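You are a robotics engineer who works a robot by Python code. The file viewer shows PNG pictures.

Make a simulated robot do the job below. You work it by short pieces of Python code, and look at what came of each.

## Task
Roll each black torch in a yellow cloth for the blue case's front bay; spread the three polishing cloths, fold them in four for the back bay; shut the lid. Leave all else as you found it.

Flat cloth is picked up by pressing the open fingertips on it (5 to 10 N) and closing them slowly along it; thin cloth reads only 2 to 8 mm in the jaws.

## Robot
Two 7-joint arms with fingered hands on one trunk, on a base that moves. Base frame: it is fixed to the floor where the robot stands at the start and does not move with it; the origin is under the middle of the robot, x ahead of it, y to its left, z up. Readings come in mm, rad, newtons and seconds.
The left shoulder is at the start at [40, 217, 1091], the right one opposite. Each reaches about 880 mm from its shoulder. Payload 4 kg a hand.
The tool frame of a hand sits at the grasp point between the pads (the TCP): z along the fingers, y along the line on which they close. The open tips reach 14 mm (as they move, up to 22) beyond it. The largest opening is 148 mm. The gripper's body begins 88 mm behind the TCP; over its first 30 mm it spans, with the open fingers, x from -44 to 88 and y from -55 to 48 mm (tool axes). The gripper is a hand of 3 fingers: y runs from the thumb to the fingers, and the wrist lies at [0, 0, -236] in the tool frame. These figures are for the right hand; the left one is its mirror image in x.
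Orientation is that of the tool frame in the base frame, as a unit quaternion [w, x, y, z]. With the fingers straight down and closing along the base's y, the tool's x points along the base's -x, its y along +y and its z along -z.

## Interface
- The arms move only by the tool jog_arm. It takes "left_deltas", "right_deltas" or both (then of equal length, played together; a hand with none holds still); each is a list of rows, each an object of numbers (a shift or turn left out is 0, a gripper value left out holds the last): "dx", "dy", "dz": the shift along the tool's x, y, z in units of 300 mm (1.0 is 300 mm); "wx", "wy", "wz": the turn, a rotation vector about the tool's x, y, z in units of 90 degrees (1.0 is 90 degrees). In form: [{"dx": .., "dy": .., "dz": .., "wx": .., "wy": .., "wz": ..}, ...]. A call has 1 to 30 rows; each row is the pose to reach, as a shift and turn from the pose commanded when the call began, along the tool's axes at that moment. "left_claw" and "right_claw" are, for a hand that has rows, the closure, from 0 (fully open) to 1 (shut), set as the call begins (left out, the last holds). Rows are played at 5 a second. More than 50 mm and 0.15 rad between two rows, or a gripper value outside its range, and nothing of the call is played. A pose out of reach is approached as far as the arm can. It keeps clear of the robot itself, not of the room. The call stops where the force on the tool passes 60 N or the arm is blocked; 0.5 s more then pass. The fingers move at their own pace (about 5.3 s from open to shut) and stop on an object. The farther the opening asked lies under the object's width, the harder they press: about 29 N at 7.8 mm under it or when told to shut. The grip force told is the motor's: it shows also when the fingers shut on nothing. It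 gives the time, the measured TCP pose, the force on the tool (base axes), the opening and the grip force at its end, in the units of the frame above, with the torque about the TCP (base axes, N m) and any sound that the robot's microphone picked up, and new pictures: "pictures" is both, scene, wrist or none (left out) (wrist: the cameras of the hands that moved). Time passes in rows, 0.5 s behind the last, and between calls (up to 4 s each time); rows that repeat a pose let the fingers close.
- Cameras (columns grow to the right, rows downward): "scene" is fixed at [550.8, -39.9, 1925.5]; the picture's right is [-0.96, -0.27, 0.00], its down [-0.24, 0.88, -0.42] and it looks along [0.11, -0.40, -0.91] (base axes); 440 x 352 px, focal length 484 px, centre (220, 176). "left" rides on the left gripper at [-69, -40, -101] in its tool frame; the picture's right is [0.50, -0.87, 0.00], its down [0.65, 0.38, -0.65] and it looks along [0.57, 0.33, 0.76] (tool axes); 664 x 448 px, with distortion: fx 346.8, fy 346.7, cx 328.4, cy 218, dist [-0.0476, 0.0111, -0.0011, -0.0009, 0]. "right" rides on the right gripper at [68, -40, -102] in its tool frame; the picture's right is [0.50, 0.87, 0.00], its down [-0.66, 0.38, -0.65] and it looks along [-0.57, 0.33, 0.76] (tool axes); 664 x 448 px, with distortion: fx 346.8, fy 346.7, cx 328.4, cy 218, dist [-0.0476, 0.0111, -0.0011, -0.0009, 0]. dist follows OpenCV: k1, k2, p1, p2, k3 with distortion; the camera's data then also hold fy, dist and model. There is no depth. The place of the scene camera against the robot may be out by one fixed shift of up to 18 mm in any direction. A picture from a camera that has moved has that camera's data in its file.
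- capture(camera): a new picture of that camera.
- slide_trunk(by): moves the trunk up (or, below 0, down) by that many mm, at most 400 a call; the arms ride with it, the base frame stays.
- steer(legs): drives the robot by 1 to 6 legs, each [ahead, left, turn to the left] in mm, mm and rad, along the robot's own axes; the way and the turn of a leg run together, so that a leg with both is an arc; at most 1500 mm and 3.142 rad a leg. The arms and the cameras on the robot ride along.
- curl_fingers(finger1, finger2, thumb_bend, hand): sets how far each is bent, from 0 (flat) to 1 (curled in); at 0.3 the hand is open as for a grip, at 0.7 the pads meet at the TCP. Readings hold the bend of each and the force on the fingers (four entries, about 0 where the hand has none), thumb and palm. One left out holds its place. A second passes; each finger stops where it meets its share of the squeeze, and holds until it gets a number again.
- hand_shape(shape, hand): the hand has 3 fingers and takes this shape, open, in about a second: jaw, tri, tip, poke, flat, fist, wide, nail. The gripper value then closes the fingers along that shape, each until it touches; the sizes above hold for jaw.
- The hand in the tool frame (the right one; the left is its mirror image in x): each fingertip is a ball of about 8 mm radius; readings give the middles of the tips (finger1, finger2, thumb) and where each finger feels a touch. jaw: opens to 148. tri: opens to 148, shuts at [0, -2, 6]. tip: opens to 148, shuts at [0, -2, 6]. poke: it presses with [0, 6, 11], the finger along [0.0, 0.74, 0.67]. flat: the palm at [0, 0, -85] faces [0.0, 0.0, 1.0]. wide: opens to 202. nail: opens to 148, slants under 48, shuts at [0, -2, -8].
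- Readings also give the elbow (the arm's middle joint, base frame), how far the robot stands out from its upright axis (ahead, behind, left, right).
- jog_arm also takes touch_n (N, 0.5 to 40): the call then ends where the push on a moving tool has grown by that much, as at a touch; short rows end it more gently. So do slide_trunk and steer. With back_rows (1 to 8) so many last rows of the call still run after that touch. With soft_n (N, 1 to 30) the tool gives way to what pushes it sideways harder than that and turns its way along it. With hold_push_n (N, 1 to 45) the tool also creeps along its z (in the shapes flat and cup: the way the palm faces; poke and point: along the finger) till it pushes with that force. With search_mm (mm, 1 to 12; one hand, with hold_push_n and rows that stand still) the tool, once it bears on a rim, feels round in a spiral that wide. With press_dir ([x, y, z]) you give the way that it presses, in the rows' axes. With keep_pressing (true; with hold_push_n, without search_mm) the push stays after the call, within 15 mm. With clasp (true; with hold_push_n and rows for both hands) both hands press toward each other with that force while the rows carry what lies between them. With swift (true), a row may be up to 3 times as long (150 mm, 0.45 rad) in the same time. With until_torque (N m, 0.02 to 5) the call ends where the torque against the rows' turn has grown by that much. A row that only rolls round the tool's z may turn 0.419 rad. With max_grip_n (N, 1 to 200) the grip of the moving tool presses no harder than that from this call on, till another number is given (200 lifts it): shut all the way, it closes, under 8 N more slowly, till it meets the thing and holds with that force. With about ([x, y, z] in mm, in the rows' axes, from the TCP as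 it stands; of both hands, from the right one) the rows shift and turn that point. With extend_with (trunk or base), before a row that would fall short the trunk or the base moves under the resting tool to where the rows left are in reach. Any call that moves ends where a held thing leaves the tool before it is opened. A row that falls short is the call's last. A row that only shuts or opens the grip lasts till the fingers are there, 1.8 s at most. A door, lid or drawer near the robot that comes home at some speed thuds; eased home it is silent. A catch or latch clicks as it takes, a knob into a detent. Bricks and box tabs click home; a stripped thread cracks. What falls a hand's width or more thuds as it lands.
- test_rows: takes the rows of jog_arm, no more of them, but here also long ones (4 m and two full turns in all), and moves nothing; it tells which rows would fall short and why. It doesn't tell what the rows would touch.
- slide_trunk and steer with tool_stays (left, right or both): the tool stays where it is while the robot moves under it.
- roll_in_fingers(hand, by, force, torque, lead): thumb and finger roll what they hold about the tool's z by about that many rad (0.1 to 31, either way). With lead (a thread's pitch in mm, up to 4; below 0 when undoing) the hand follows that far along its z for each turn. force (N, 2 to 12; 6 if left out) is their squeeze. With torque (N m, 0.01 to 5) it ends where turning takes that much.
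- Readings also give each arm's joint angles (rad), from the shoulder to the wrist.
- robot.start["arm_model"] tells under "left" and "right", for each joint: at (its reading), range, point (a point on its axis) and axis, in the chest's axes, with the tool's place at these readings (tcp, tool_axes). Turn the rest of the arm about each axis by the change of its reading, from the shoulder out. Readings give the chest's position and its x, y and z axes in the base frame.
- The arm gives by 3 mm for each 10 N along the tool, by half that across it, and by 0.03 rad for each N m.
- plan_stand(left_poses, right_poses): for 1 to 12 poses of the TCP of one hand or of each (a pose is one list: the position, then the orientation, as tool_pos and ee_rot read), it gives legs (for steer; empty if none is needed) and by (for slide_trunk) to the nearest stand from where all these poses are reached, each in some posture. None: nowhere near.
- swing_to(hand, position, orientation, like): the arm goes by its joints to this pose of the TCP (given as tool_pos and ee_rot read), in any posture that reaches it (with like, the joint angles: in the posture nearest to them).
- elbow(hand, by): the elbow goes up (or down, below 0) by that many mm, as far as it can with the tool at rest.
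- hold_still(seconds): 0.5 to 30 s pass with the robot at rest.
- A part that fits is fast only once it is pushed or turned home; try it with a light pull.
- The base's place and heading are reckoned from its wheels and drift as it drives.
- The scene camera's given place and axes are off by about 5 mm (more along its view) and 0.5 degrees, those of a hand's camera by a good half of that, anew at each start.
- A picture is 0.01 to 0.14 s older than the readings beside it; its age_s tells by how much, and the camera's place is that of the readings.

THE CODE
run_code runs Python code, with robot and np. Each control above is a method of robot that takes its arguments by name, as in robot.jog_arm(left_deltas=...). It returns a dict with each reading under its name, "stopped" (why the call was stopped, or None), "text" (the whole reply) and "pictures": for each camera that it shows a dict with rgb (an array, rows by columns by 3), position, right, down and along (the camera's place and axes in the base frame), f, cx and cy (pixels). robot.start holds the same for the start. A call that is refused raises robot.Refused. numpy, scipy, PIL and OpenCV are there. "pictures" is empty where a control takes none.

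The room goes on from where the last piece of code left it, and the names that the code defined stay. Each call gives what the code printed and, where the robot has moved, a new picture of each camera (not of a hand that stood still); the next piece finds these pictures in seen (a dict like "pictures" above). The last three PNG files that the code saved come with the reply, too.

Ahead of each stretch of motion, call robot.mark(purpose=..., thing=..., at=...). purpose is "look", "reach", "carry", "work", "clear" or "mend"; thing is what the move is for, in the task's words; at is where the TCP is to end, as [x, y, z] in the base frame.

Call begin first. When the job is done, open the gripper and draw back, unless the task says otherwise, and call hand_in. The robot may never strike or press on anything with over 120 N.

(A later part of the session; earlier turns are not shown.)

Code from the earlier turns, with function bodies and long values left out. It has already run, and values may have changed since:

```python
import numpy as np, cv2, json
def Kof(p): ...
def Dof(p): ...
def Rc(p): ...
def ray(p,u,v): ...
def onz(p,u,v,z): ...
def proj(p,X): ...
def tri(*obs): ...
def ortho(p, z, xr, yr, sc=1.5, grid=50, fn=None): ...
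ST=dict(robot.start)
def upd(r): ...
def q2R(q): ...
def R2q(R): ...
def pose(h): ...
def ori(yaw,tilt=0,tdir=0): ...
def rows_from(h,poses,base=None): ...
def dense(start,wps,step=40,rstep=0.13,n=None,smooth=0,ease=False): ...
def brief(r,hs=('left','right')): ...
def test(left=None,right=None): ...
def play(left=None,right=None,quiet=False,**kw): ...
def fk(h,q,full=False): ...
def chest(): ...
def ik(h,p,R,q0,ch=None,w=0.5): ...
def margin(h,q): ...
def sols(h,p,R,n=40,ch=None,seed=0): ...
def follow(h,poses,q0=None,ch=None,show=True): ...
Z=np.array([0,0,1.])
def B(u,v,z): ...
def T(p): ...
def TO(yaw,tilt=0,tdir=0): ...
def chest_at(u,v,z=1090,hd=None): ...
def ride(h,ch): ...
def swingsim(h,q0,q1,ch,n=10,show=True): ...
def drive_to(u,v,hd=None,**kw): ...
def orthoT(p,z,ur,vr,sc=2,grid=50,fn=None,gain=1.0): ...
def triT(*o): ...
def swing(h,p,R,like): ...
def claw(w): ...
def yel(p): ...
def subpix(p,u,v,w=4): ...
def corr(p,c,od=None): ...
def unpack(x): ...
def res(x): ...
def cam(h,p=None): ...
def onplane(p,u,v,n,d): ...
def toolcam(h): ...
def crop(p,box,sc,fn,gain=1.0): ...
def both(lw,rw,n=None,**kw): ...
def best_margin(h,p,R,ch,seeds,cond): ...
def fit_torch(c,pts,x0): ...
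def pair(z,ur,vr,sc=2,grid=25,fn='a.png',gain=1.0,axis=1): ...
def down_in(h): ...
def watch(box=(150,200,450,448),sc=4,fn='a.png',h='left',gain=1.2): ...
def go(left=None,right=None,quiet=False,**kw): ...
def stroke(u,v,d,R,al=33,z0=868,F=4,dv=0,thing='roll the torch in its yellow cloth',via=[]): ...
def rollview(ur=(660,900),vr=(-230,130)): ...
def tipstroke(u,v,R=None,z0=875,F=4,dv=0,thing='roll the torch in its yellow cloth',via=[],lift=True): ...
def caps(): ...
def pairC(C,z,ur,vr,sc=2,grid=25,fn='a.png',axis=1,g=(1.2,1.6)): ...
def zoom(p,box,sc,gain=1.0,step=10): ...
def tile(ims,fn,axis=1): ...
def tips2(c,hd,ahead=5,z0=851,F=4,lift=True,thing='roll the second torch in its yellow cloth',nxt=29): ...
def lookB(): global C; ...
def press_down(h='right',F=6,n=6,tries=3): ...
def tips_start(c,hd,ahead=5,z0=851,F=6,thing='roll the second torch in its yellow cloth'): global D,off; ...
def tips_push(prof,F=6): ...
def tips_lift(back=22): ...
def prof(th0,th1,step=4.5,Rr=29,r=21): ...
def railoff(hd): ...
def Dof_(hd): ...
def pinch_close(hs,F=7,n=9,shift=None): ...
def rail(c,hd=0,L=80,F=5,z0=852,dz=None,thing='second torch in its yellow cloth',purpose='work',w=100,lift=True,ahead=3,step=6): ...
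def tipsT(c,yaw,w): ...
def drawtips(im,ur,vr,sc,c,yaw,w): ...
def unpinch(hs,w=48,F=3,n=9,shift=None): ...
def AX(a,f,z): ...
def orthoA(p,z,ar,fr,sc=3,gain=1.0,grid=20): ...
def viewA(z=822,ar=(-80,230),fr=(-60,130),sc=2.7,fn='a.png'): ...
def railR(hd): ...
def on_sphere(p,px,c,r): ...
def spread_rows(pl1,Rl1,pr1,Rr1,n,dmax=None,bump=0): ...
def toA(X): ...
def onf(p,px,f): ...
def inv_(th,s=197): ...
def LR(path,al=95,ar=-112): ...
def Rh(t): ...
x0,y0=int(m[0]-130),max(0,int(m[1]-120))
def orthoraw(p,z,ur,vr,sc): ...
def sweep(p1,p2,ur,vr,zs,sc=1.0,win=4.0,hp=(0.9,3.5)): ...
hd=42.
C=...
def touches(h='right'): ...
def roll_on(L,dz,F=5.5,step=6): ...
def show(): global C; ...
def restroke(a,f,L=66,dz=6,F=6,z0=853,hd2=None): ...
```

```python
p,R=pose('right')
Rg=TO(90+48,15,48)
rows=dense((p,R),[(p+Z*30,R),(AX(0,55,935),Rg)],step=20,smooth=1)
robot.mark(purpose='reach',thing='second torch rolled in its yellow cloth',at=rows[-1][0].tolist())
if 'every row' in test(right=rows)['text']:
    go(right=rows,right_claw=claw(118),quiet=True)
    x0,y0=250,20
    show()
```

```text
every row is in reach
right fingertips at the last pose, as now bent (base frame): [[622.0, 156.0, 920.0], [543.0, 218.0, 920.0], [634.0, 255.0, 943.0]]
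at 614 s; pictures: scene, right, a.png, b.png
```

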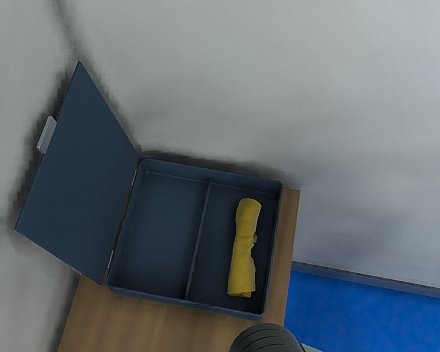

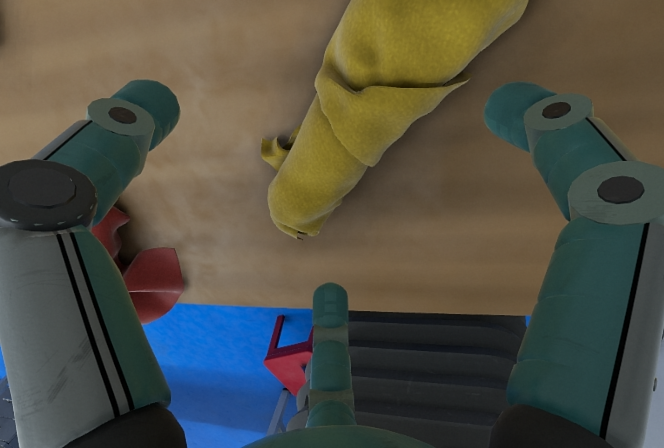

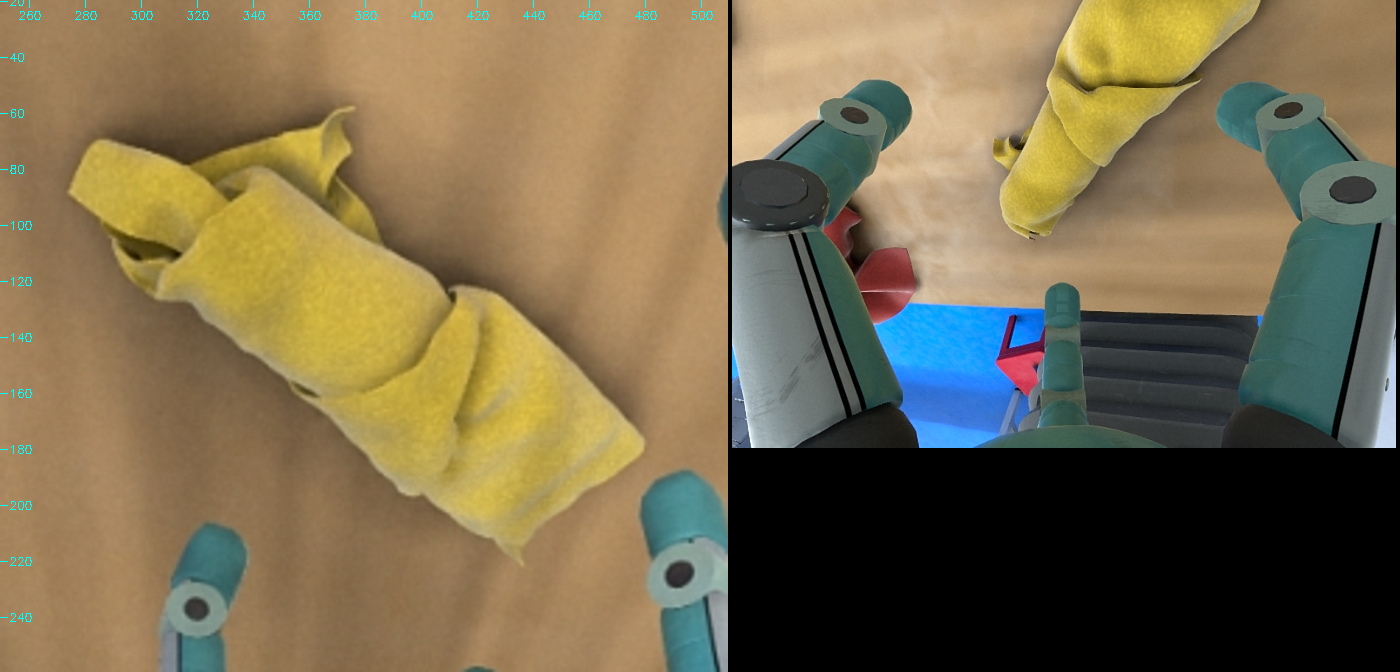

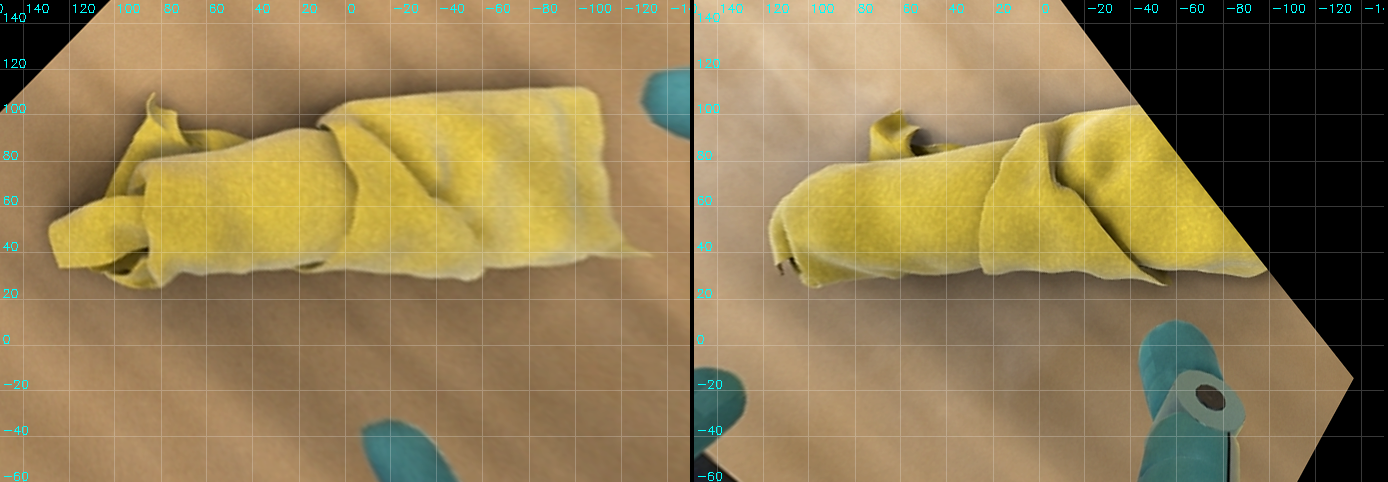

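```python
Rg=TO(90+47,15,47)
rows=dense(pose('right'),[(AX(8,48,870),Rg),(AX(8,48,828),Rg)],step=14,smooth=1)
robot.mark(purpose='reach',thing='second torch rolled in its yellow cloth',at=rows[-1][0].tolist())
go(right=rows,right_claw=claw(110),quiet=True)
print(toA(pose('right')[0]),ST['right_ft_force'],ST['right_finger forces'],ST['right_gripper_width'])
r=upd(robot.curl_fingers(finger1=.55,finger2=.55,thumb_bend=.66,hand='right'))
print(ST['right_gripper_width'],ST['right_bend'],ST['right_fingertips'],ST['right_finger forces'],ST['right_ft_force'],ST['right_gripper_force'])
show()
```

```text
[  8.   47.6 827.5] [-0.1, 1.0, -0.3] [0.0, 0.1, 0.1, 0.0, 0.1, 0.0] 107.4
42.1 [0.53, 0.52, 0.65] [[30.9, 27.3, 6.3], [-33.0, 23.8, 7.3], [-0.6, -20.2, 8.1]] [0.0, 1.2, 0.1, 0.1, 1.0, 0.0] [1.0, 1.5, 3.3] 1.3
at 617 s; pictures: scene, right, a.png, b.png
```

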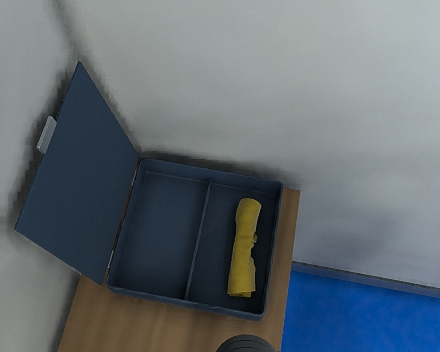

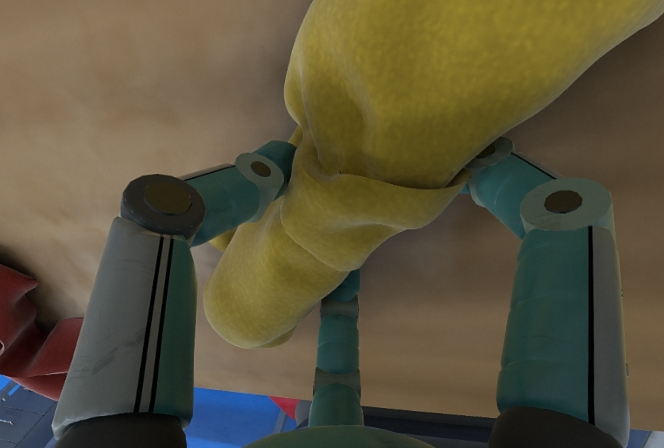

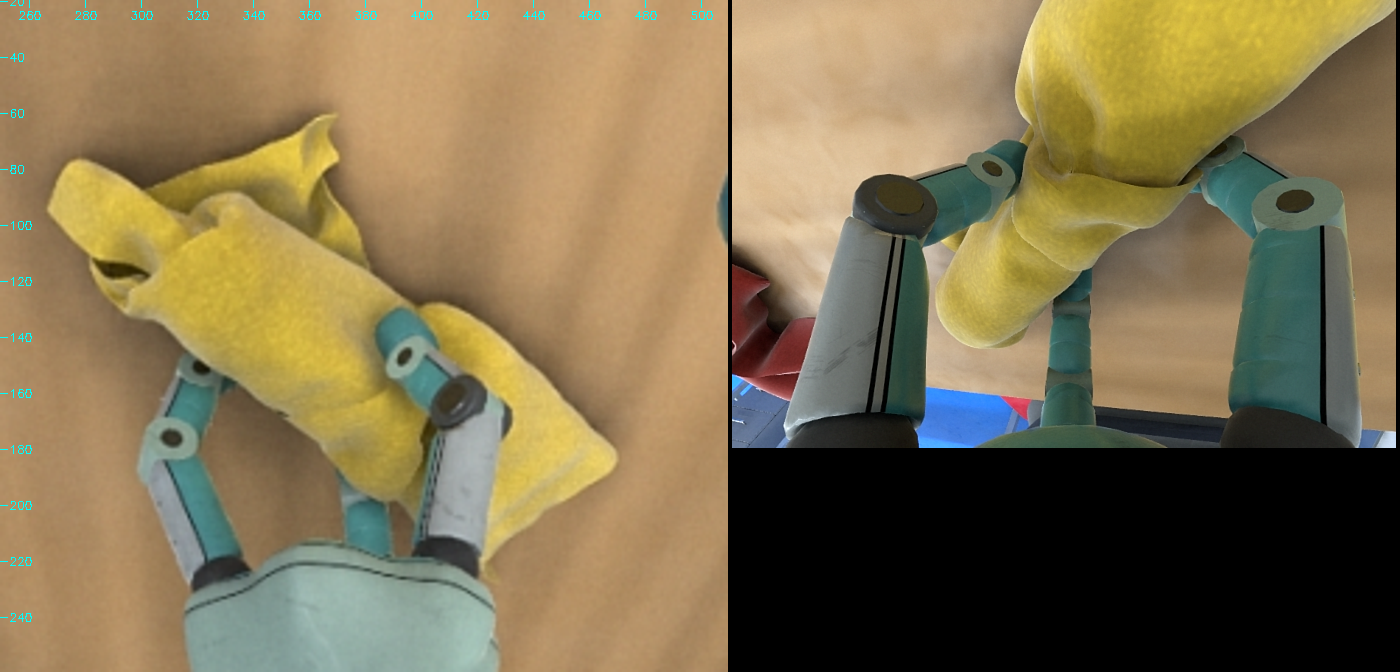

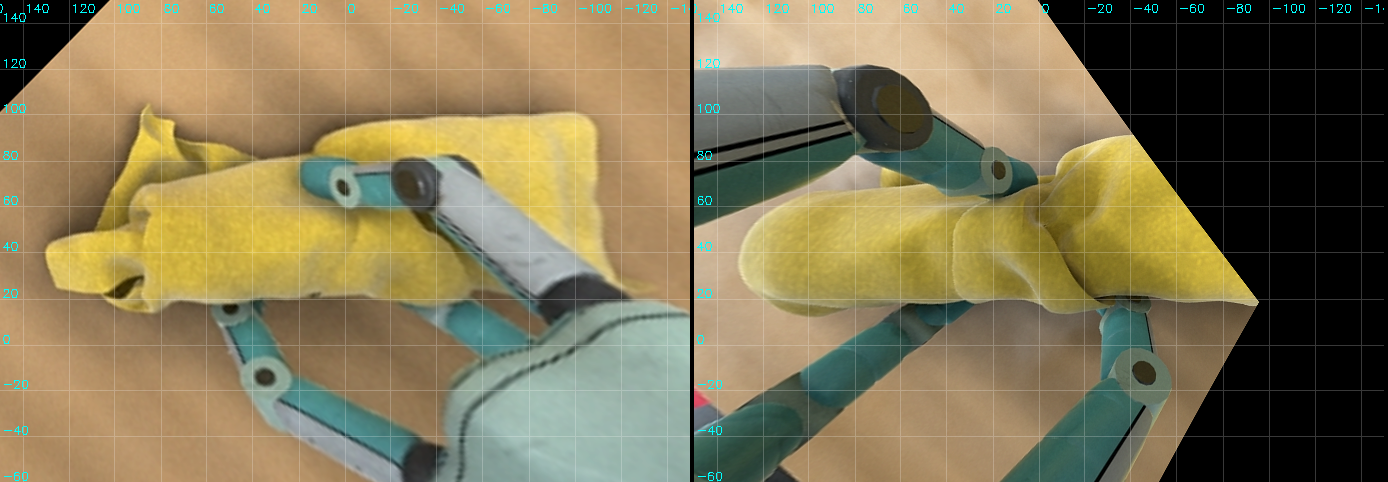

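```python
r=upd(robot.curl_fingers(finger1=.575,finger2=.565,thumb_bend=.69,hand='right'))
print(ST['right_gripper_width'],ST['right_bend'],ST['right_fingertips'],ST['right_finger forces'],ST['right_ft_force'],ST['right_gripper_force'])
rows=dense(pose('right'),[(AX(8,48,850),Rg),(AX(0,45,905),Rg)],step=12,smooth=1)
robot.mark(purpose='carry',thing='second torch rolled in its yellow cloth',at=B(590,-409,832).tolist())
go(right=rows,quiet=True)
print(ST['right_gripper_width'],ST['right_bend'],ST['right_fingertips'],ST['right_finger forces'],ST['right_ft_force'],ST['right_gripper_force'])
C=caps()
tile([zoom(C['left'],(230,70,550,350),2.3,1.2,20),np.clip(C['right']['rgb']*1.6,0,255).astype(np.uint8)],'a.png')
```

```text
42.9 [0.53, 0.54, 0.68] [[28.0, 29.2, 6.6], [-32.0, 20.4, 7.1], [0.2, -21.0, 11.0]] [0.1, 1.0, 0.0, 0.1, 1.8, 0.0] [0.6, 1.5, 2.3] 1.2
43.7 [0.53, 0.54, 0.67] [[28.0, 30.9, 6.3], [-30.9, 18.4, 6.7], [-0.5, -19.2, 10.1]] [0.0, 0.9, 0.0, 0.0, 1.6, 0.1] [0.2, 0.1, -2.1] 1.1
at 621 s; pictures: scene, right, a.png
```

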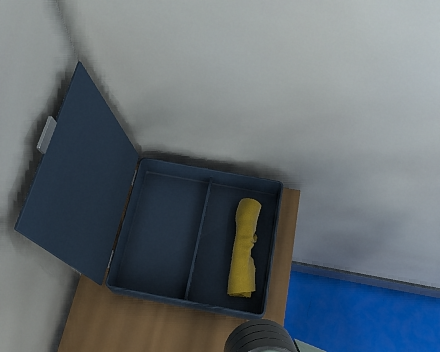

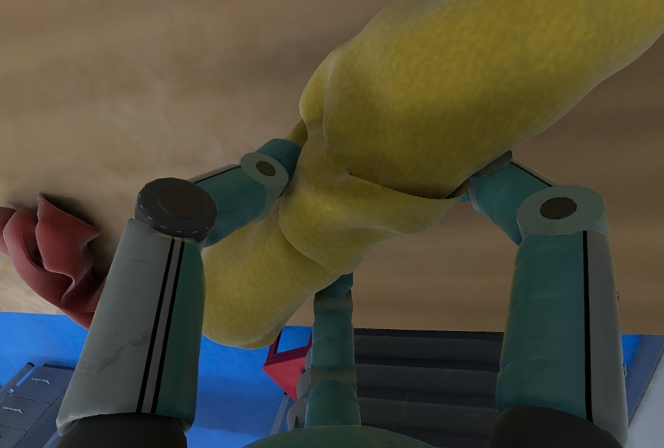

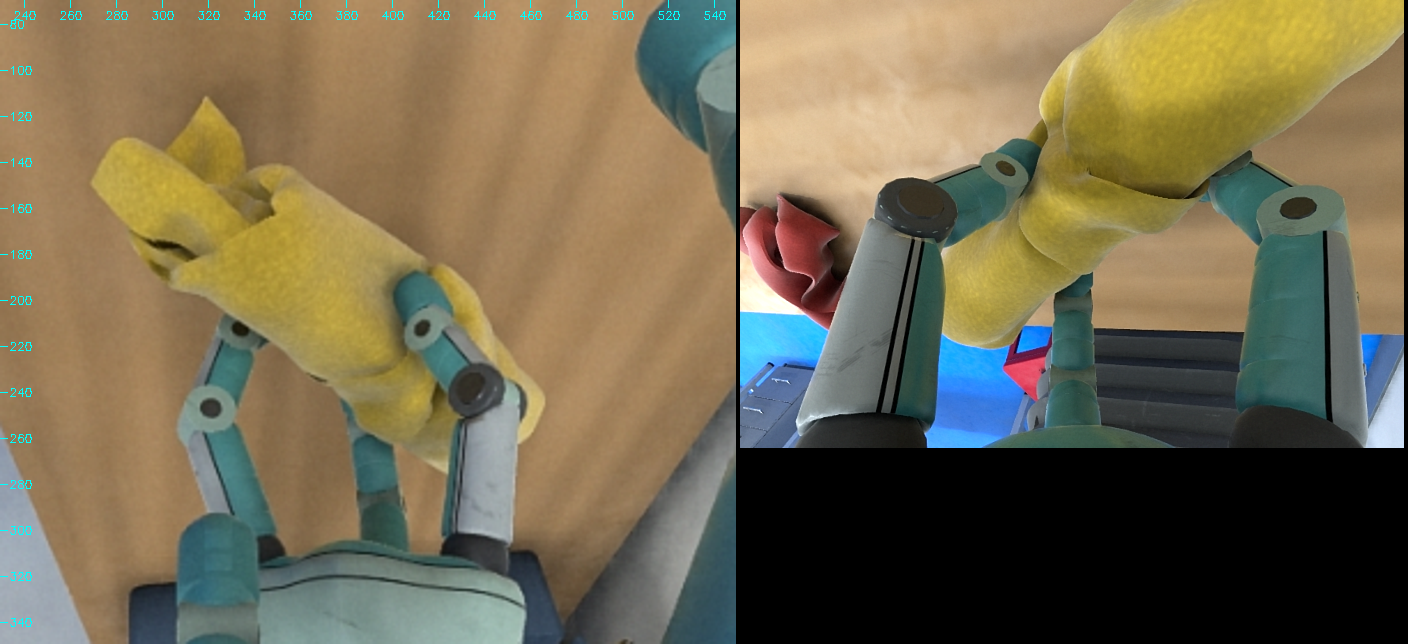

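```python
Rp=TO(90+10,17,10)
wps=[(B(600,60,945),TO(128,15,38)),(B(595,-150,968),TO(112,16,22)),(B(600,-330,965),Rp),(B(604,-409,945),Rp)]
rows=dense(pose('right'),wps,step=26,smooth=2,ease=True);print(len(rows))
q=follow('right',rows[::5]+[rows[-1],(B(594,-409,832),Rp)],show=False)
q0=np.array(ST['right_joint angles'])
for p,R in rows[::5]+[rows[-1],(B(594,-409,832),Rp)]:
    q0,e,a,el=ik('right',p,R,q0);print(T(p),np.round(q0,2),round(e,1),T(el))
t=test(right=rows)
```

```text
26
[605.4 133.4 911.6] [ 1.9  0.3 -2.2  1.8  1.9 -0.9 -2.2] 0.0 [ 481.9 -139.2 1276.2]
[599.6  39.1 946.8] [ 2.1  0.5 -2.2  2.   1.9 -1.  -2.2] 0.0 [ 441.6 -218.9 1305.3]
[596.8 -76.2 959.9] [ 2.2  0.8 -2.3  2.   1.9 -1.  -2.2] 0.0 [ 381.2 -305.  1300.6]
[ 596.4 -198.7  967.2] [ 2.3  1.  -2.4  1.9  2.  -1.1 -2.4] 0.0 [ 312.1 -368.9 1275. ]
[ 599.5 -311.9  964.8] [ 2.3  1.2 -2.5  1.7  2.1 -1.2 -2.6] 0.0 [ 268.5 -398.6 1245. ]
[ 604. -409.  945.] [ 2.2  1.2 -2.5  1.4  2.2 -1.2 -2.9] 0.0 [ 262.2 -405.8 1222.7]
[ 604. -409.  945.] [ 2.2  1.2 -2.5  1.4  2.2 -1.2 -2.9] 0.0 [ 262.2 -405.8 1222.7]
[ 594. -409.  832.] [ 1.8  1.3 -2.2  1.4  2.  -1.  -3. ] 0.0 [ 269.4 -408.8 1166.5]
every row is in reach
right fingertips at the last pose, as now bent (base frame): [[616.0, -391.0, 929.0], [612.0, -331.0, 932.0], [657.0, -351.0, 940.0]]
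at 622 s; pictures: scene
```

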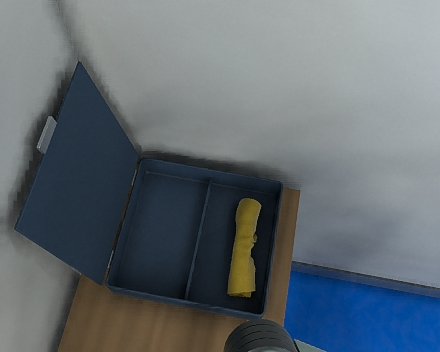

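```python
go(right=rows)
C=caps();Sn=robot.capture(camera='scene')['pictures']['scene']
tile([np.clip(C['right']['rgb']*1.3,0,255).astype(np.uint8),orthoT(Sn,830,(440,700),(-600,-220),1.7,25,None,1.5)],'a.png')
```

```text
t 628.6 stopped None
right pos [ 636.  -356.7  944.2] z [0.28, 0.07, -0.96] y [-0.92, -0.24, -0.29] F [0.0, 0.3, -1.5] w 44.7 gf 0.8 ff [0.0, 1.0, 0.0, 0.0, 1.7, 0.0] q [2.012, 1.321, -2.103, 1.447, 2.107, -1.398, -2.827] elb [286.0, -392.0, 1194.0]
  > right joints allow a turn about the tool's z of: [5.934, -0.175]
at 629 s; pictures: scene, right, a.png
```

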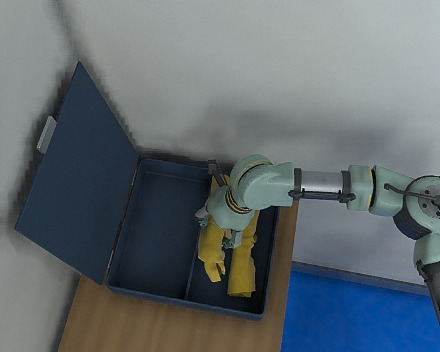

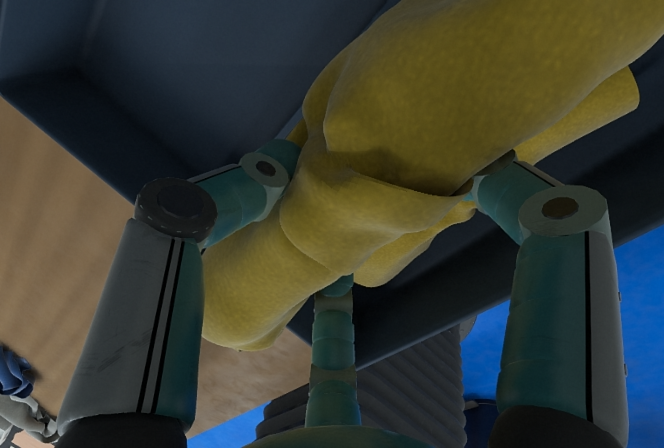

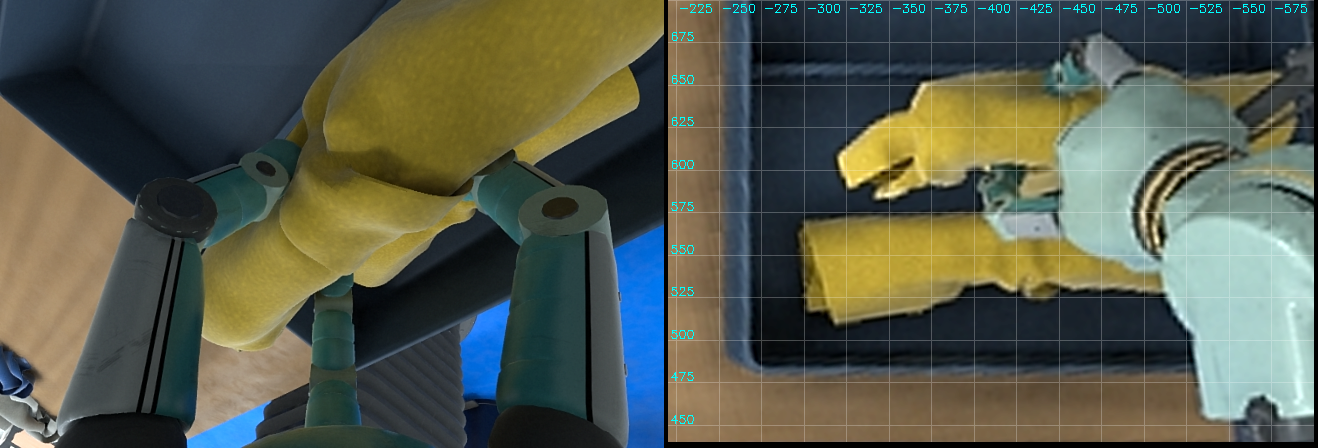

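```python
Rq=TO(90+8,19,8)
rows=dense(pose('right'),[(B(607,-409,880),Rq),(B(600,-409,845),Rq),(B(597,-409,833),Rq)],step=9,smooth=1)
if 'every row' in test(right=rows)['text']:
    robot.mark(purpose='carry',thing='second torch rolled in its yellow cloth',at=rows[-1][0].tolist())
    go(right=rows)
    C=caps();Sn=robot.capture(camera='scene')['pictures']['scene']
    tile([np.clip(C['right']['rgb']*1.3,0,255).astype(np.uint8),orthoT(Sn,830,(440,700),(-600,-220),1.7,25,None,1.5)],'a.png')
```

```text
every row is in reach
right fingertips at the last pose, as now bent (base frame): [[608.0, -391.0, 816.0], [607.0, -330.0, 821.0], [651.0, -352.0, 830.0]]
t 631.7 stopped None
right pos [ 629.5 -355.6  835.6] z [0.31, 0.08, -0.95] y [-0.92, -0.22, -0.32] F [0.8, -0.2, 4.7] w 45.2 gf 1.4 ff [0.0, 1.1, 0.1, 0.0, 1.8, 0.0] q [1.721, 1.323, -2.098, 1.452, 1.946, -1.011, -2.925] elb [291.0, -392.0, 1160.0]
  > right joints allow a turn about the tool's z of: [5.934, 0.0]
at 632 s; pictures: scene, right, a.png
```

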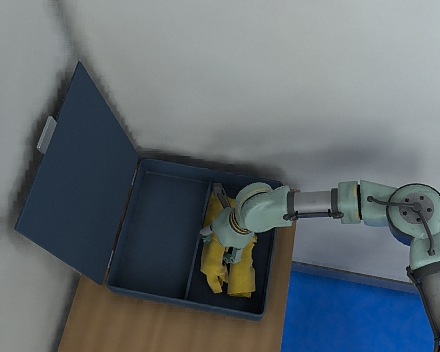

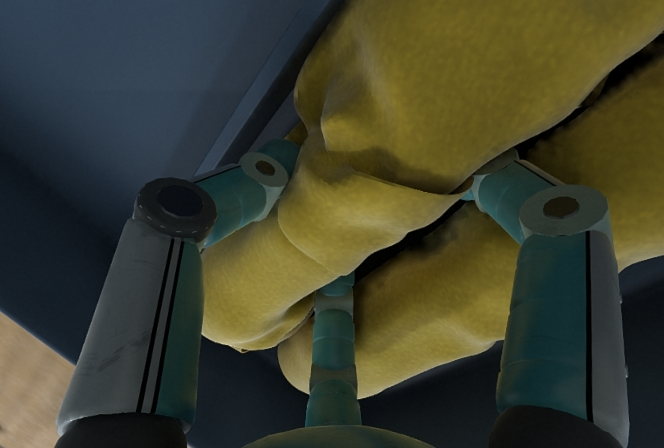

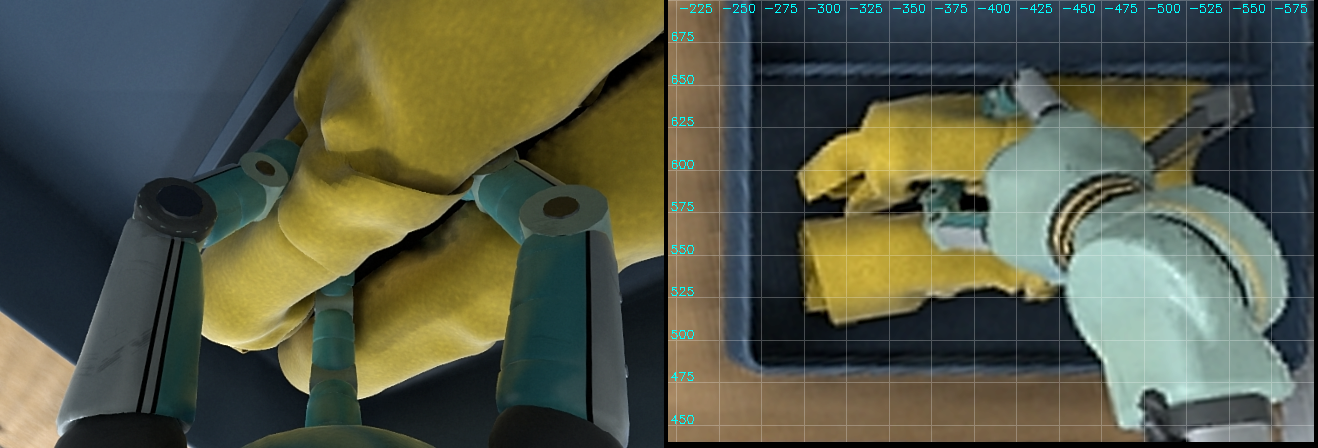

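```python
robot.mark(purpose='clear',thing='second torch rolled in its yellow cloth',at=B(560,-330,990).tolist())
r=upd(robot.curl_fingers(finger1=.47,finger2=.47,thumb_bend=.56,hand='right'))
print(ST['right_bend'],ST['right_fingertips'],ST['right_finger forces'],ST['right_ft_force'])
p,R=pose('right')
rows=dense((p,R),[(B(593,-409,860),R),(B(590,-409,900),R)],step=10,smooth=1)
go(right=rows)
C=caps();Sn=robot.capture(camera='scene')['pictures']['scene']
tile([np.clip(C['right']['rgb']*1.3,0,255).astype(np.uint8),orthoT(Sn,830,(440,700),(-600,-220),1.7,25,None,1.5)],'a.png')
```

```text
[0.47, 0.47, 0.57] [[42.7, 25.0, 6.4], [-43.5, 26.4, 6.3], [-0.1, -35.1, 7.9]] [0.1, 0.0, 0.0, 0.0, 4.2, 0.0] [-4.1, -0.2, 0.9]
resumed after: stopped in row 4 (right hand): the held thing left the tool; the commanded pose is now the measured one
t 635.5 stopped None
right pos [ 622.6 -357.2  900.5] z [0.31, 0.07, -0.95] y [-0.92, -0.21, -0.32] F [-0.3, -0.2, -0.7] w 58.2 gf 0.1 ff [0.1, 0.0, 0.0, 0.0, 0.1, 0.1] q [1.857, 1.386, -2.025, 1.524, 1.988, -1.257, -2.812] elb [270.0, -400.0, 1172.0]
  > right joints allow a turn about the tool's z of: [5.934, -0.175]
at 635 s; pictures: scene, right, a.png
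```

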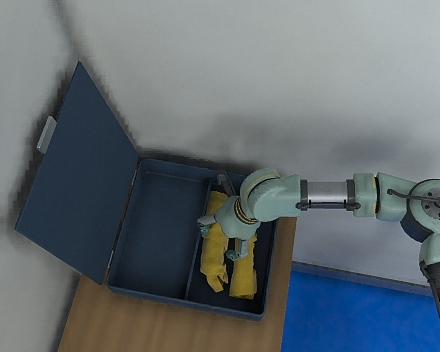

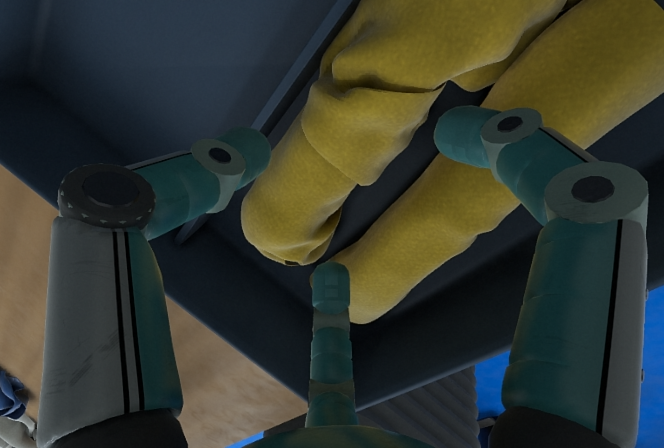

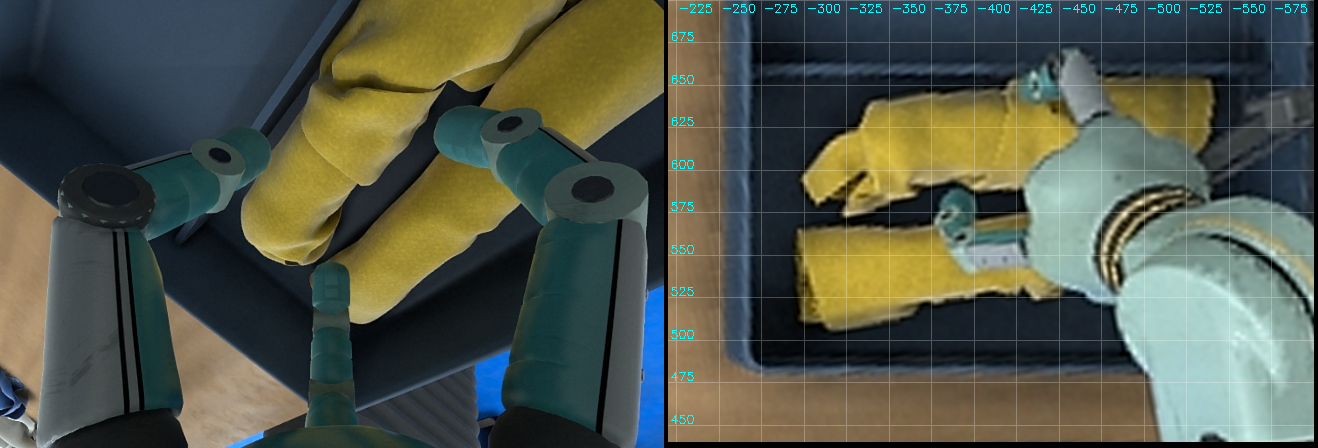

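```python
rw=[(B(585,-390,965),pose('right')[1]),(B(570,-200,1000),TO(100,15,20)),(B(570,0,1010),TO(105,15,40))]
lw=[(B(545,380,1010),TO(105,5,-60)),(B(540,470,985),TO(95,0,0))]
l,r=both(lw,rw,step=30,smooth=2,ease=True)
if 'every row' in test(l,r)['text']:
    robot.mark(purpose='reach',thing='red polishing cloth',at=l[-1][0].tolist())
    go(l,r,right_claw=claw(80))
    C=caps();Sn=robot.capture(camera='scene')['pictures']['scene']
    tile([orthoT(C['left'],805,(360,640),(330,600),2.6,25,None,1.5),orthoT(Sn,830,(440,840),(-600,-220),1.7,25,None,1.5)],'a.png')
```

```text
every row is in reach
left fingertips at the last pose, as now bent (base frame): [[451.0, 573.0, 979.0], [472.0, 445.0, 979.0], [573.0, 528.0, 979.0]]
right fingertips at the last pose, as now bent (base frame): [[561.0, 1.0, 993.0], [529.0, 82.0, 1002.0], [600.0, 60.0, 1011.0]]
t 640.4 stopped None
left pos [497.8 515.7 984.5] z [0.0, 0.0, -1.0] y [-0.99, -0.17, -0.0] F [0.0, 0.3, -0.3] w 133.1 gf 0.0 ff [0.0, 0.0, 0.1, 0.1, 0.0, 0.1] q [1.824, 1.061, -1.689, 1.967, -2.072, 1.976, 0.337] elb [281.0, 696.0, 1205.0]
right pos [ 568.1   48.  1009.4] z [0.19, 0.18, -0.97] y [-0.92, -0.32, -0.24] F [-0.2, 0.2, -1.0] w 80.1 gf 0.2 ff [0.0, 0.0, 0.0, 0.0, 0.0, 0.0] q [2.059, 0.731, -1.941, 2.073, 2.101, -1.363, -1.726] elb [426.0, -255.0, 1284.0]
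  > left joints allow a turn about the tool's z of: [3.316, -3.142]
  > right joints allow a turn about the tool's z of: [5.061, -2.094]
at 640 s; pictures: scene, right, left, a.png
```

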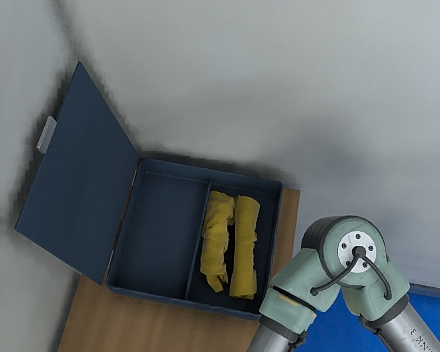

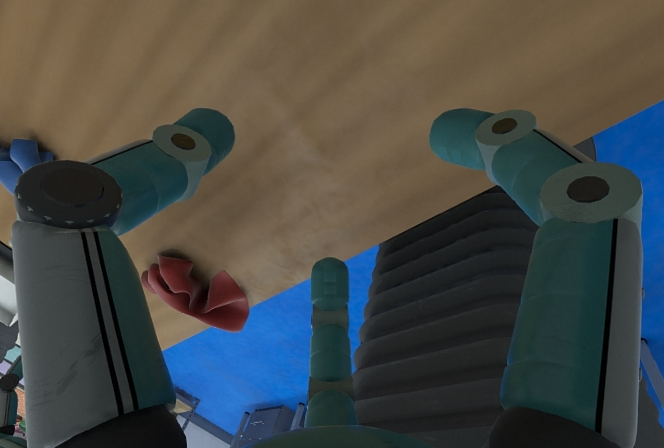

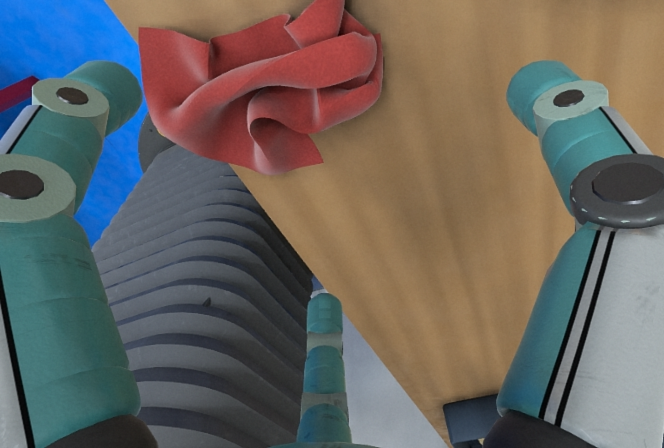

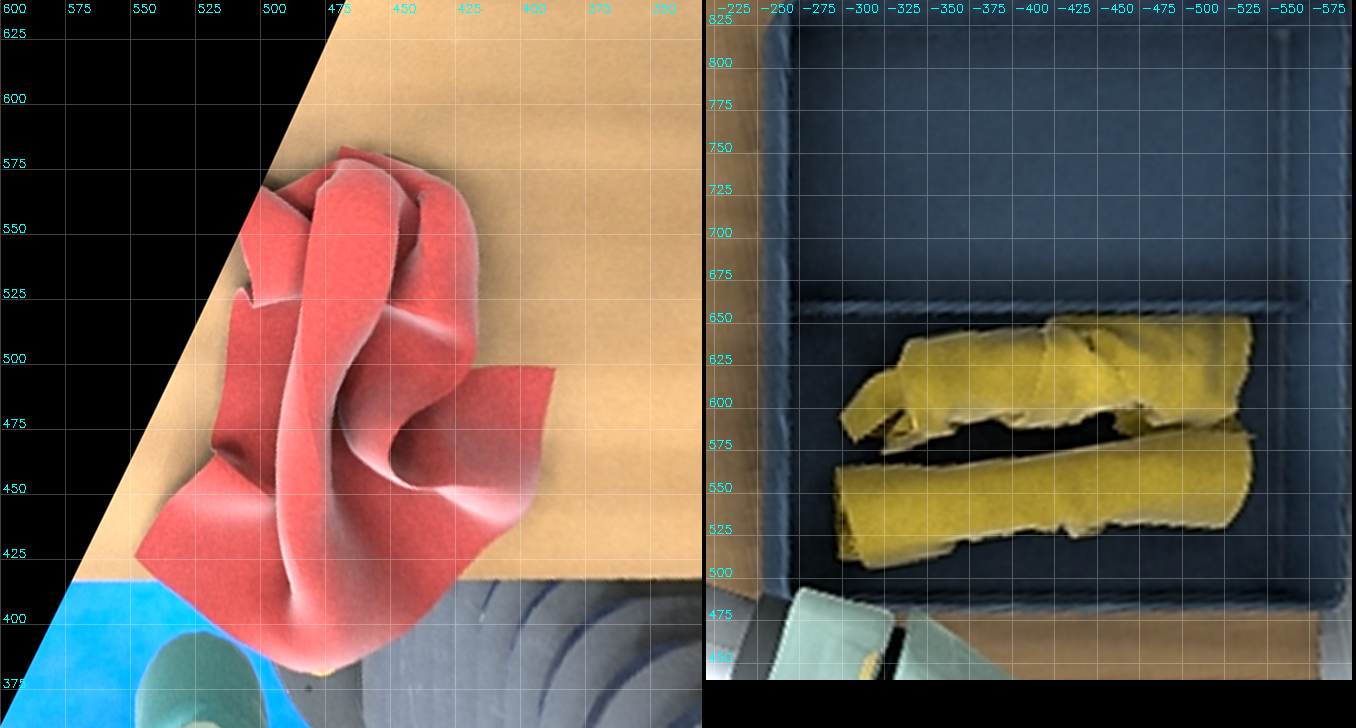

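```python
tile([zoom(C['left'],(125,0,400,190),3.2,1.5,20),zoom(C['right'],(130,235,265,345),3.6,2.0,10)],'a.png')
print(T(C['left']['position']),T(C['right']['position']))
for nm,X in dict(C1=(499,387,802),C2=(427,548,802),C3=(582,470,802)).items(): print(nm,proj(C['left'],B(*X)),proj(C['right'],B(*X)))
```

```text
[ 573.9  541.8 1084.7] [ 606.2  -73.6 1111.3]
C1 [[323.6 159.9]] [[220.9 270.6]]
C2 [[141.5  26.1]] [[207.4 322.8]]
C3 [[376.2  31.8]] [[156.  255.8]]
at 640 s; pictures: a.png
```

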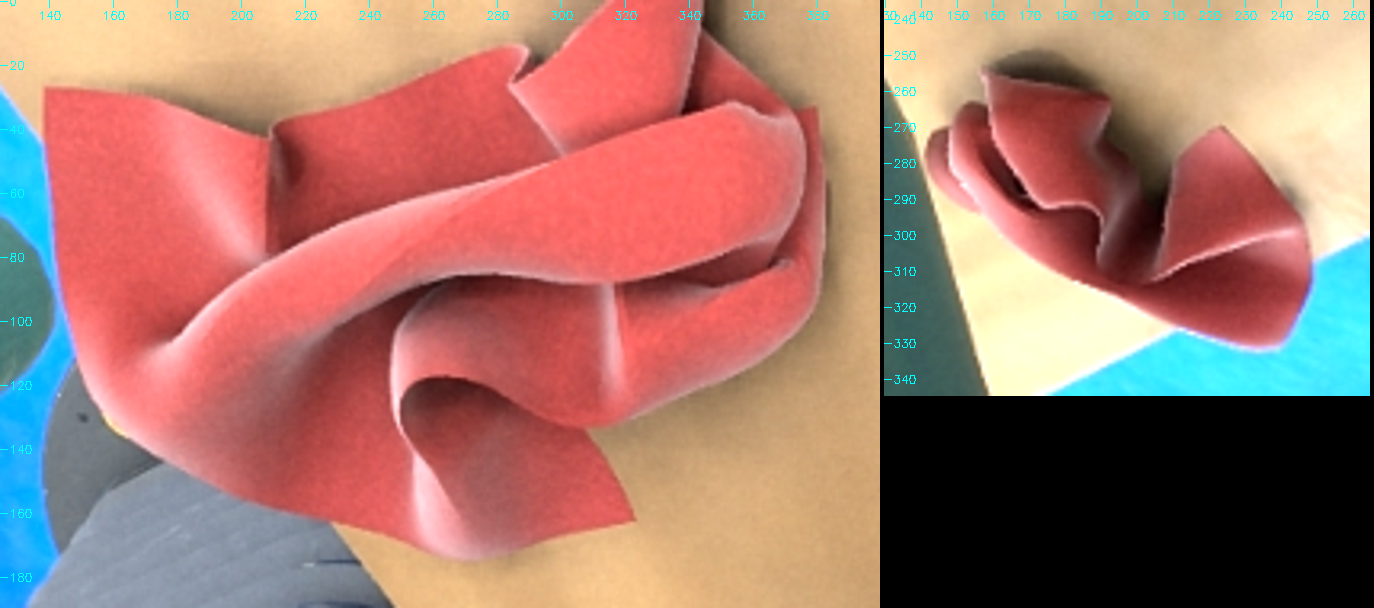

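```python
for a,b in [((323,162),(224,270)),((380,33),(157,254)),((262,172),(243,299)),((250,125),(205,312)),((315,133),(192,261)),((307,133),(212,279)),((160,130),(237,332)),((355,32),(152,266))]:
    print(a,b,triT((C['left'],*a),(C['right'],*b)))
```

```text
(323, 162) (224, 270) (array([496.6, 383.9, 799.7]), [0.4, 0.4])
(380, 33) (157, 254) (array([583.6, 467.5, 799.9]), [0.8, 0.8])
(262, 172) (243, 299) (array([440.4, 402.3, 806.6]), [1.1, 1.1])
(250, 125) (205, 312) (array([467.7, 457.2, 834.2]), [1.6, 1.6])
(315, 133) (192, 261) (array([522.1, 418.1, 804.9]), [16.9, 16.9])
(307, 133) (212, 279) (array([496.9, 418.7, 803.1]), [1.0, 1.0])
(160, 130) (237, 332) (array([391.3, 480.7, 816.9]), [0.2, 0.2])
(355, 32) (152, 266) (array([571.7, 479.7, 815. ]), [3.8, 3.8])
at 640 s; pictures: none, as the robot has not moved
```

```python
c1=(472.6,413.)
Rr=TO(160)
lw=[(B(520,560,985),TO(95,0,0)),(B(505,615,975),TO(95,12,-90))]
rw=[(B(540,200,960),TO(135,8,50)),(B(478,370,885),Rr),(B(473,402,850),Rr)]
l,r=both(lw,rw,step=26,smooth=2,ease=True)
l=dense(pose('left'),lw,n=len(r)//2,smooth=1)
l=l+[l[-1]]*(len(r)-len(l))
if 'every row' in test(l,r)['text']:
    robot.mark(purpose='reach',thing='red polishing cloth, right corner',at=B(*c1,815).tolist())
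    go(l,r,right_claw=claw(44))
    C=caps()
    tile([drawtips(orthoT(C[h],802,(390,560),(340,520),3.6,25,None,1.6),(390,560),(340,520),3.6,c1,160,44) for h in('left','right')],'a.png')
```

```text
right hand would fall short: row 19, 20 (row 19: joint 2 at its end (1 is at the shoulder); short by 5.0 mm and 0.0 rad; no clear posture reaches the last pose from here; it does with the base 71.0 mm ahead and 71.0 to the left; it does with the tool turned by [0.244, -0.07, 0.0] rad about the base axes; with extend_with the robot looks for a place from which the rows are in reach)
left fingertips at the last pose, as now bent (base frame): [[403.0, 710.0, 957.0], [425.0, 585.0, 984.0], [526.0, 667.0, 968.0]]
right fingertips at the last pose, as now bent (base frame): [[471.0, 407.0, 845.0], [390.0, 429.0, 845.0], [450.0, 487.0, 845.0]]
at 640 s; pictures: scene
```

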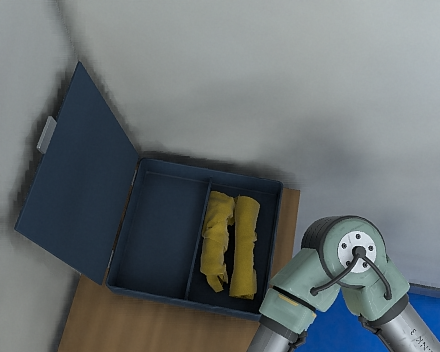

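```python
print({k:v for k,v in ST.items() if 'stands' in k or 'robot' in k})
for z in (0,450):
    print(z,'stool',T(onz(C['left'],30,85,z)),T(onz(C['left'],2,105,z)),'cab',T(onz(C['right'],268,408,z)),T(onz(C['right'],296,408,z)),T(onz(C['right'],245,420,z)),T(onz(C['right'],175,390,z)))
tile([orthoT(C[h],0,(-700,600),(-200,1400),0.42,200,None,1.5) for h in('left','right')],'a.png')
```

```text
{'robot x, y, heading': [83.5, 155.5, 0.087], 'stands out': [540.0, 280.0, 590.0, 510.0]}
0 stool [-433.   595.6    0. ] [-578.9  593.6    0. ] cab [-1091.2  2771.2     0. ] [-1155.3  2452.8     0. ] [-1225.5  3329.1     0. ] [-555.9 3683.3    0. ]
450 stool [-15.3 573.3 450. ] [-100.7  572.1  450. ] cab [-403.9 1619.2  450. ] [-442.  1429.8  450. ] [-483.8 1951.2  450. ] [ -85.3 2162.   450. ]
at 640 s; pictures: a.png
```

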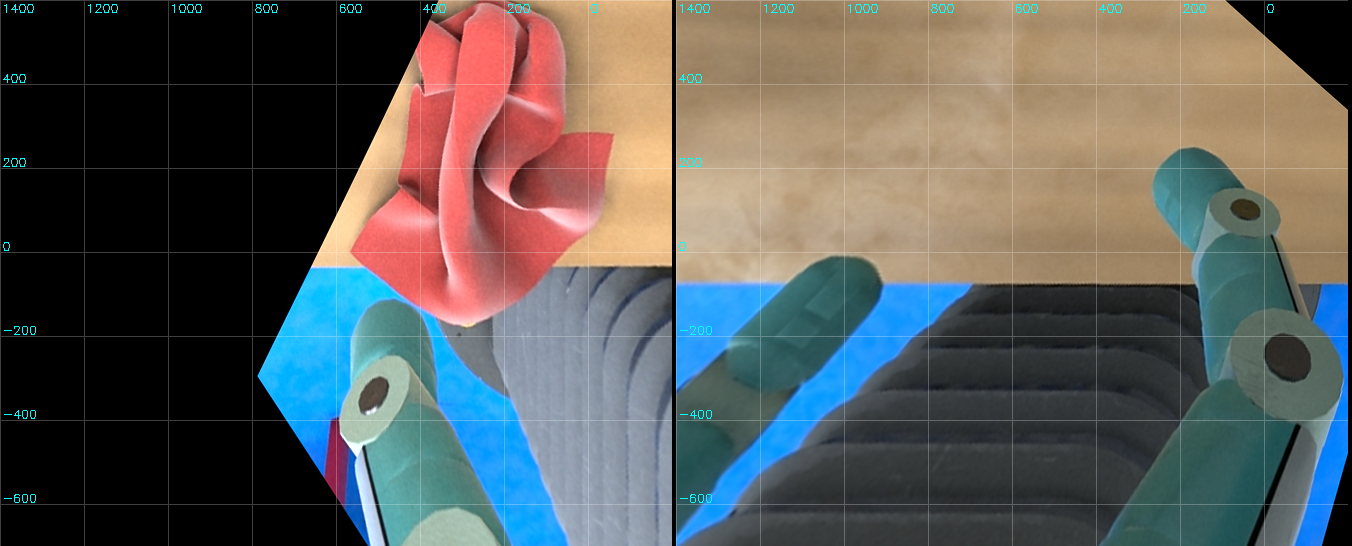

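```python
robot.mark(purpose='reach',thing='red polishing cloth, right corner',at=B(*c1,815).tolist())
drive_to(96,290)
lw=[(B(505,620,975),TO(95,12,-90))]
rw=[(B(540,260,960),TO(135,8,50)),(B(478,370,885),Rr),(B(473,402,850),Rr)]
l,r=both(lw,rw,step=24,smooth=2,ease=True)
if 'every row' in test(l,r)['text']:
    go(l,r,right_claw=claw(44))
    C=caps()
    tile([drawtips(orthoT(C[h],802,(390,560),(340,520),3.6,25,None,1.6),(390,560),(340,520),3.6,c1,160,44) for h in('left','right')],'a.png')
```

```text
t 642.6 stopped None
left pos [486.8 654.  984.8] z [0.0, 0.0, -1.0] y [-0.99, -0.17, -0.0] F [-0.1, 0.2, 0.0] w 133.1 gf 0.2 ff [0.0, 0.0, 0.0, 0.1, 0.1, 0.1] q [1.824, 1.061, -1.689, 1.967, -2.072, 1.976, 0.337] elb [270.0, 835.0, 1205.0]
right pos [ 556.2  186.5 1008.7] z [0.19, 0.18, -0.97] y [-0.92, -0.32, -0.24] F [0.0, 0.4, -0.4] w 80.1 gf 0.1 ff [0.1, 0.0, 0.0, 0.0, 0.1, 0.0] q [2.056, 0.73, -1.941, 2.07, 2.103, -1.363, -1.73] elb [413.0, -116.0, 1284.0]
robot [74.8, 295.1, 0.082] [ 99.6 287.7   0. ] [80.3, 296.9, 1156.7]
every row is in reach
left fingertips at the last pose, as now bent (base frame): [[403.0, 716.0, 957.0], [424.0, 590.0, 983.0], [525.0, 672.0, 968.0]]
right fingertips at the last pose, as now bent (base frame): [[471.0, 407.0, 844.0], [389.0, 428.0, 844.0], [449.0, 487.0, 844.0]]
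t 647.0 stopped None
left pos [450.7 661.3 974.8] z [0.01, -0.21, -0.98] y [-0.99, -0.17, 0.02] F [-0.3, 0.0, 0.0] w 133.1 gf 0.1 ff [0.0, 0.1, 0.0, 0.0, 0.0, 0.0] q [1.733, 1.246, -1.599, 2.028, -1.901, 1.831, 0.297] elb [213.0, 863.0, 1181.0]
right pos [436.1 440.9 850.3] z [0.0, -0.0, -1.0] y [-0.26, -0.97, 0.0] F [0.4, 0.1, 0.3] w 45.5 gf 0.1 ff [0.0, 0.0, 0.0, 0.0, 0.0, 0.0] q [1.669, -0.108, -1.902, 1.724, 2.028, -1.445, -2.142] elb [486.0, 181.0, 1183.0]
  > left joints allow a turn about the tool's z of: [3.316, -2.793]
  > right joints allow a turn about the tool's z of: [2.967, -1.047]
at 647 s; pictures: scene, right, left, a.png
```

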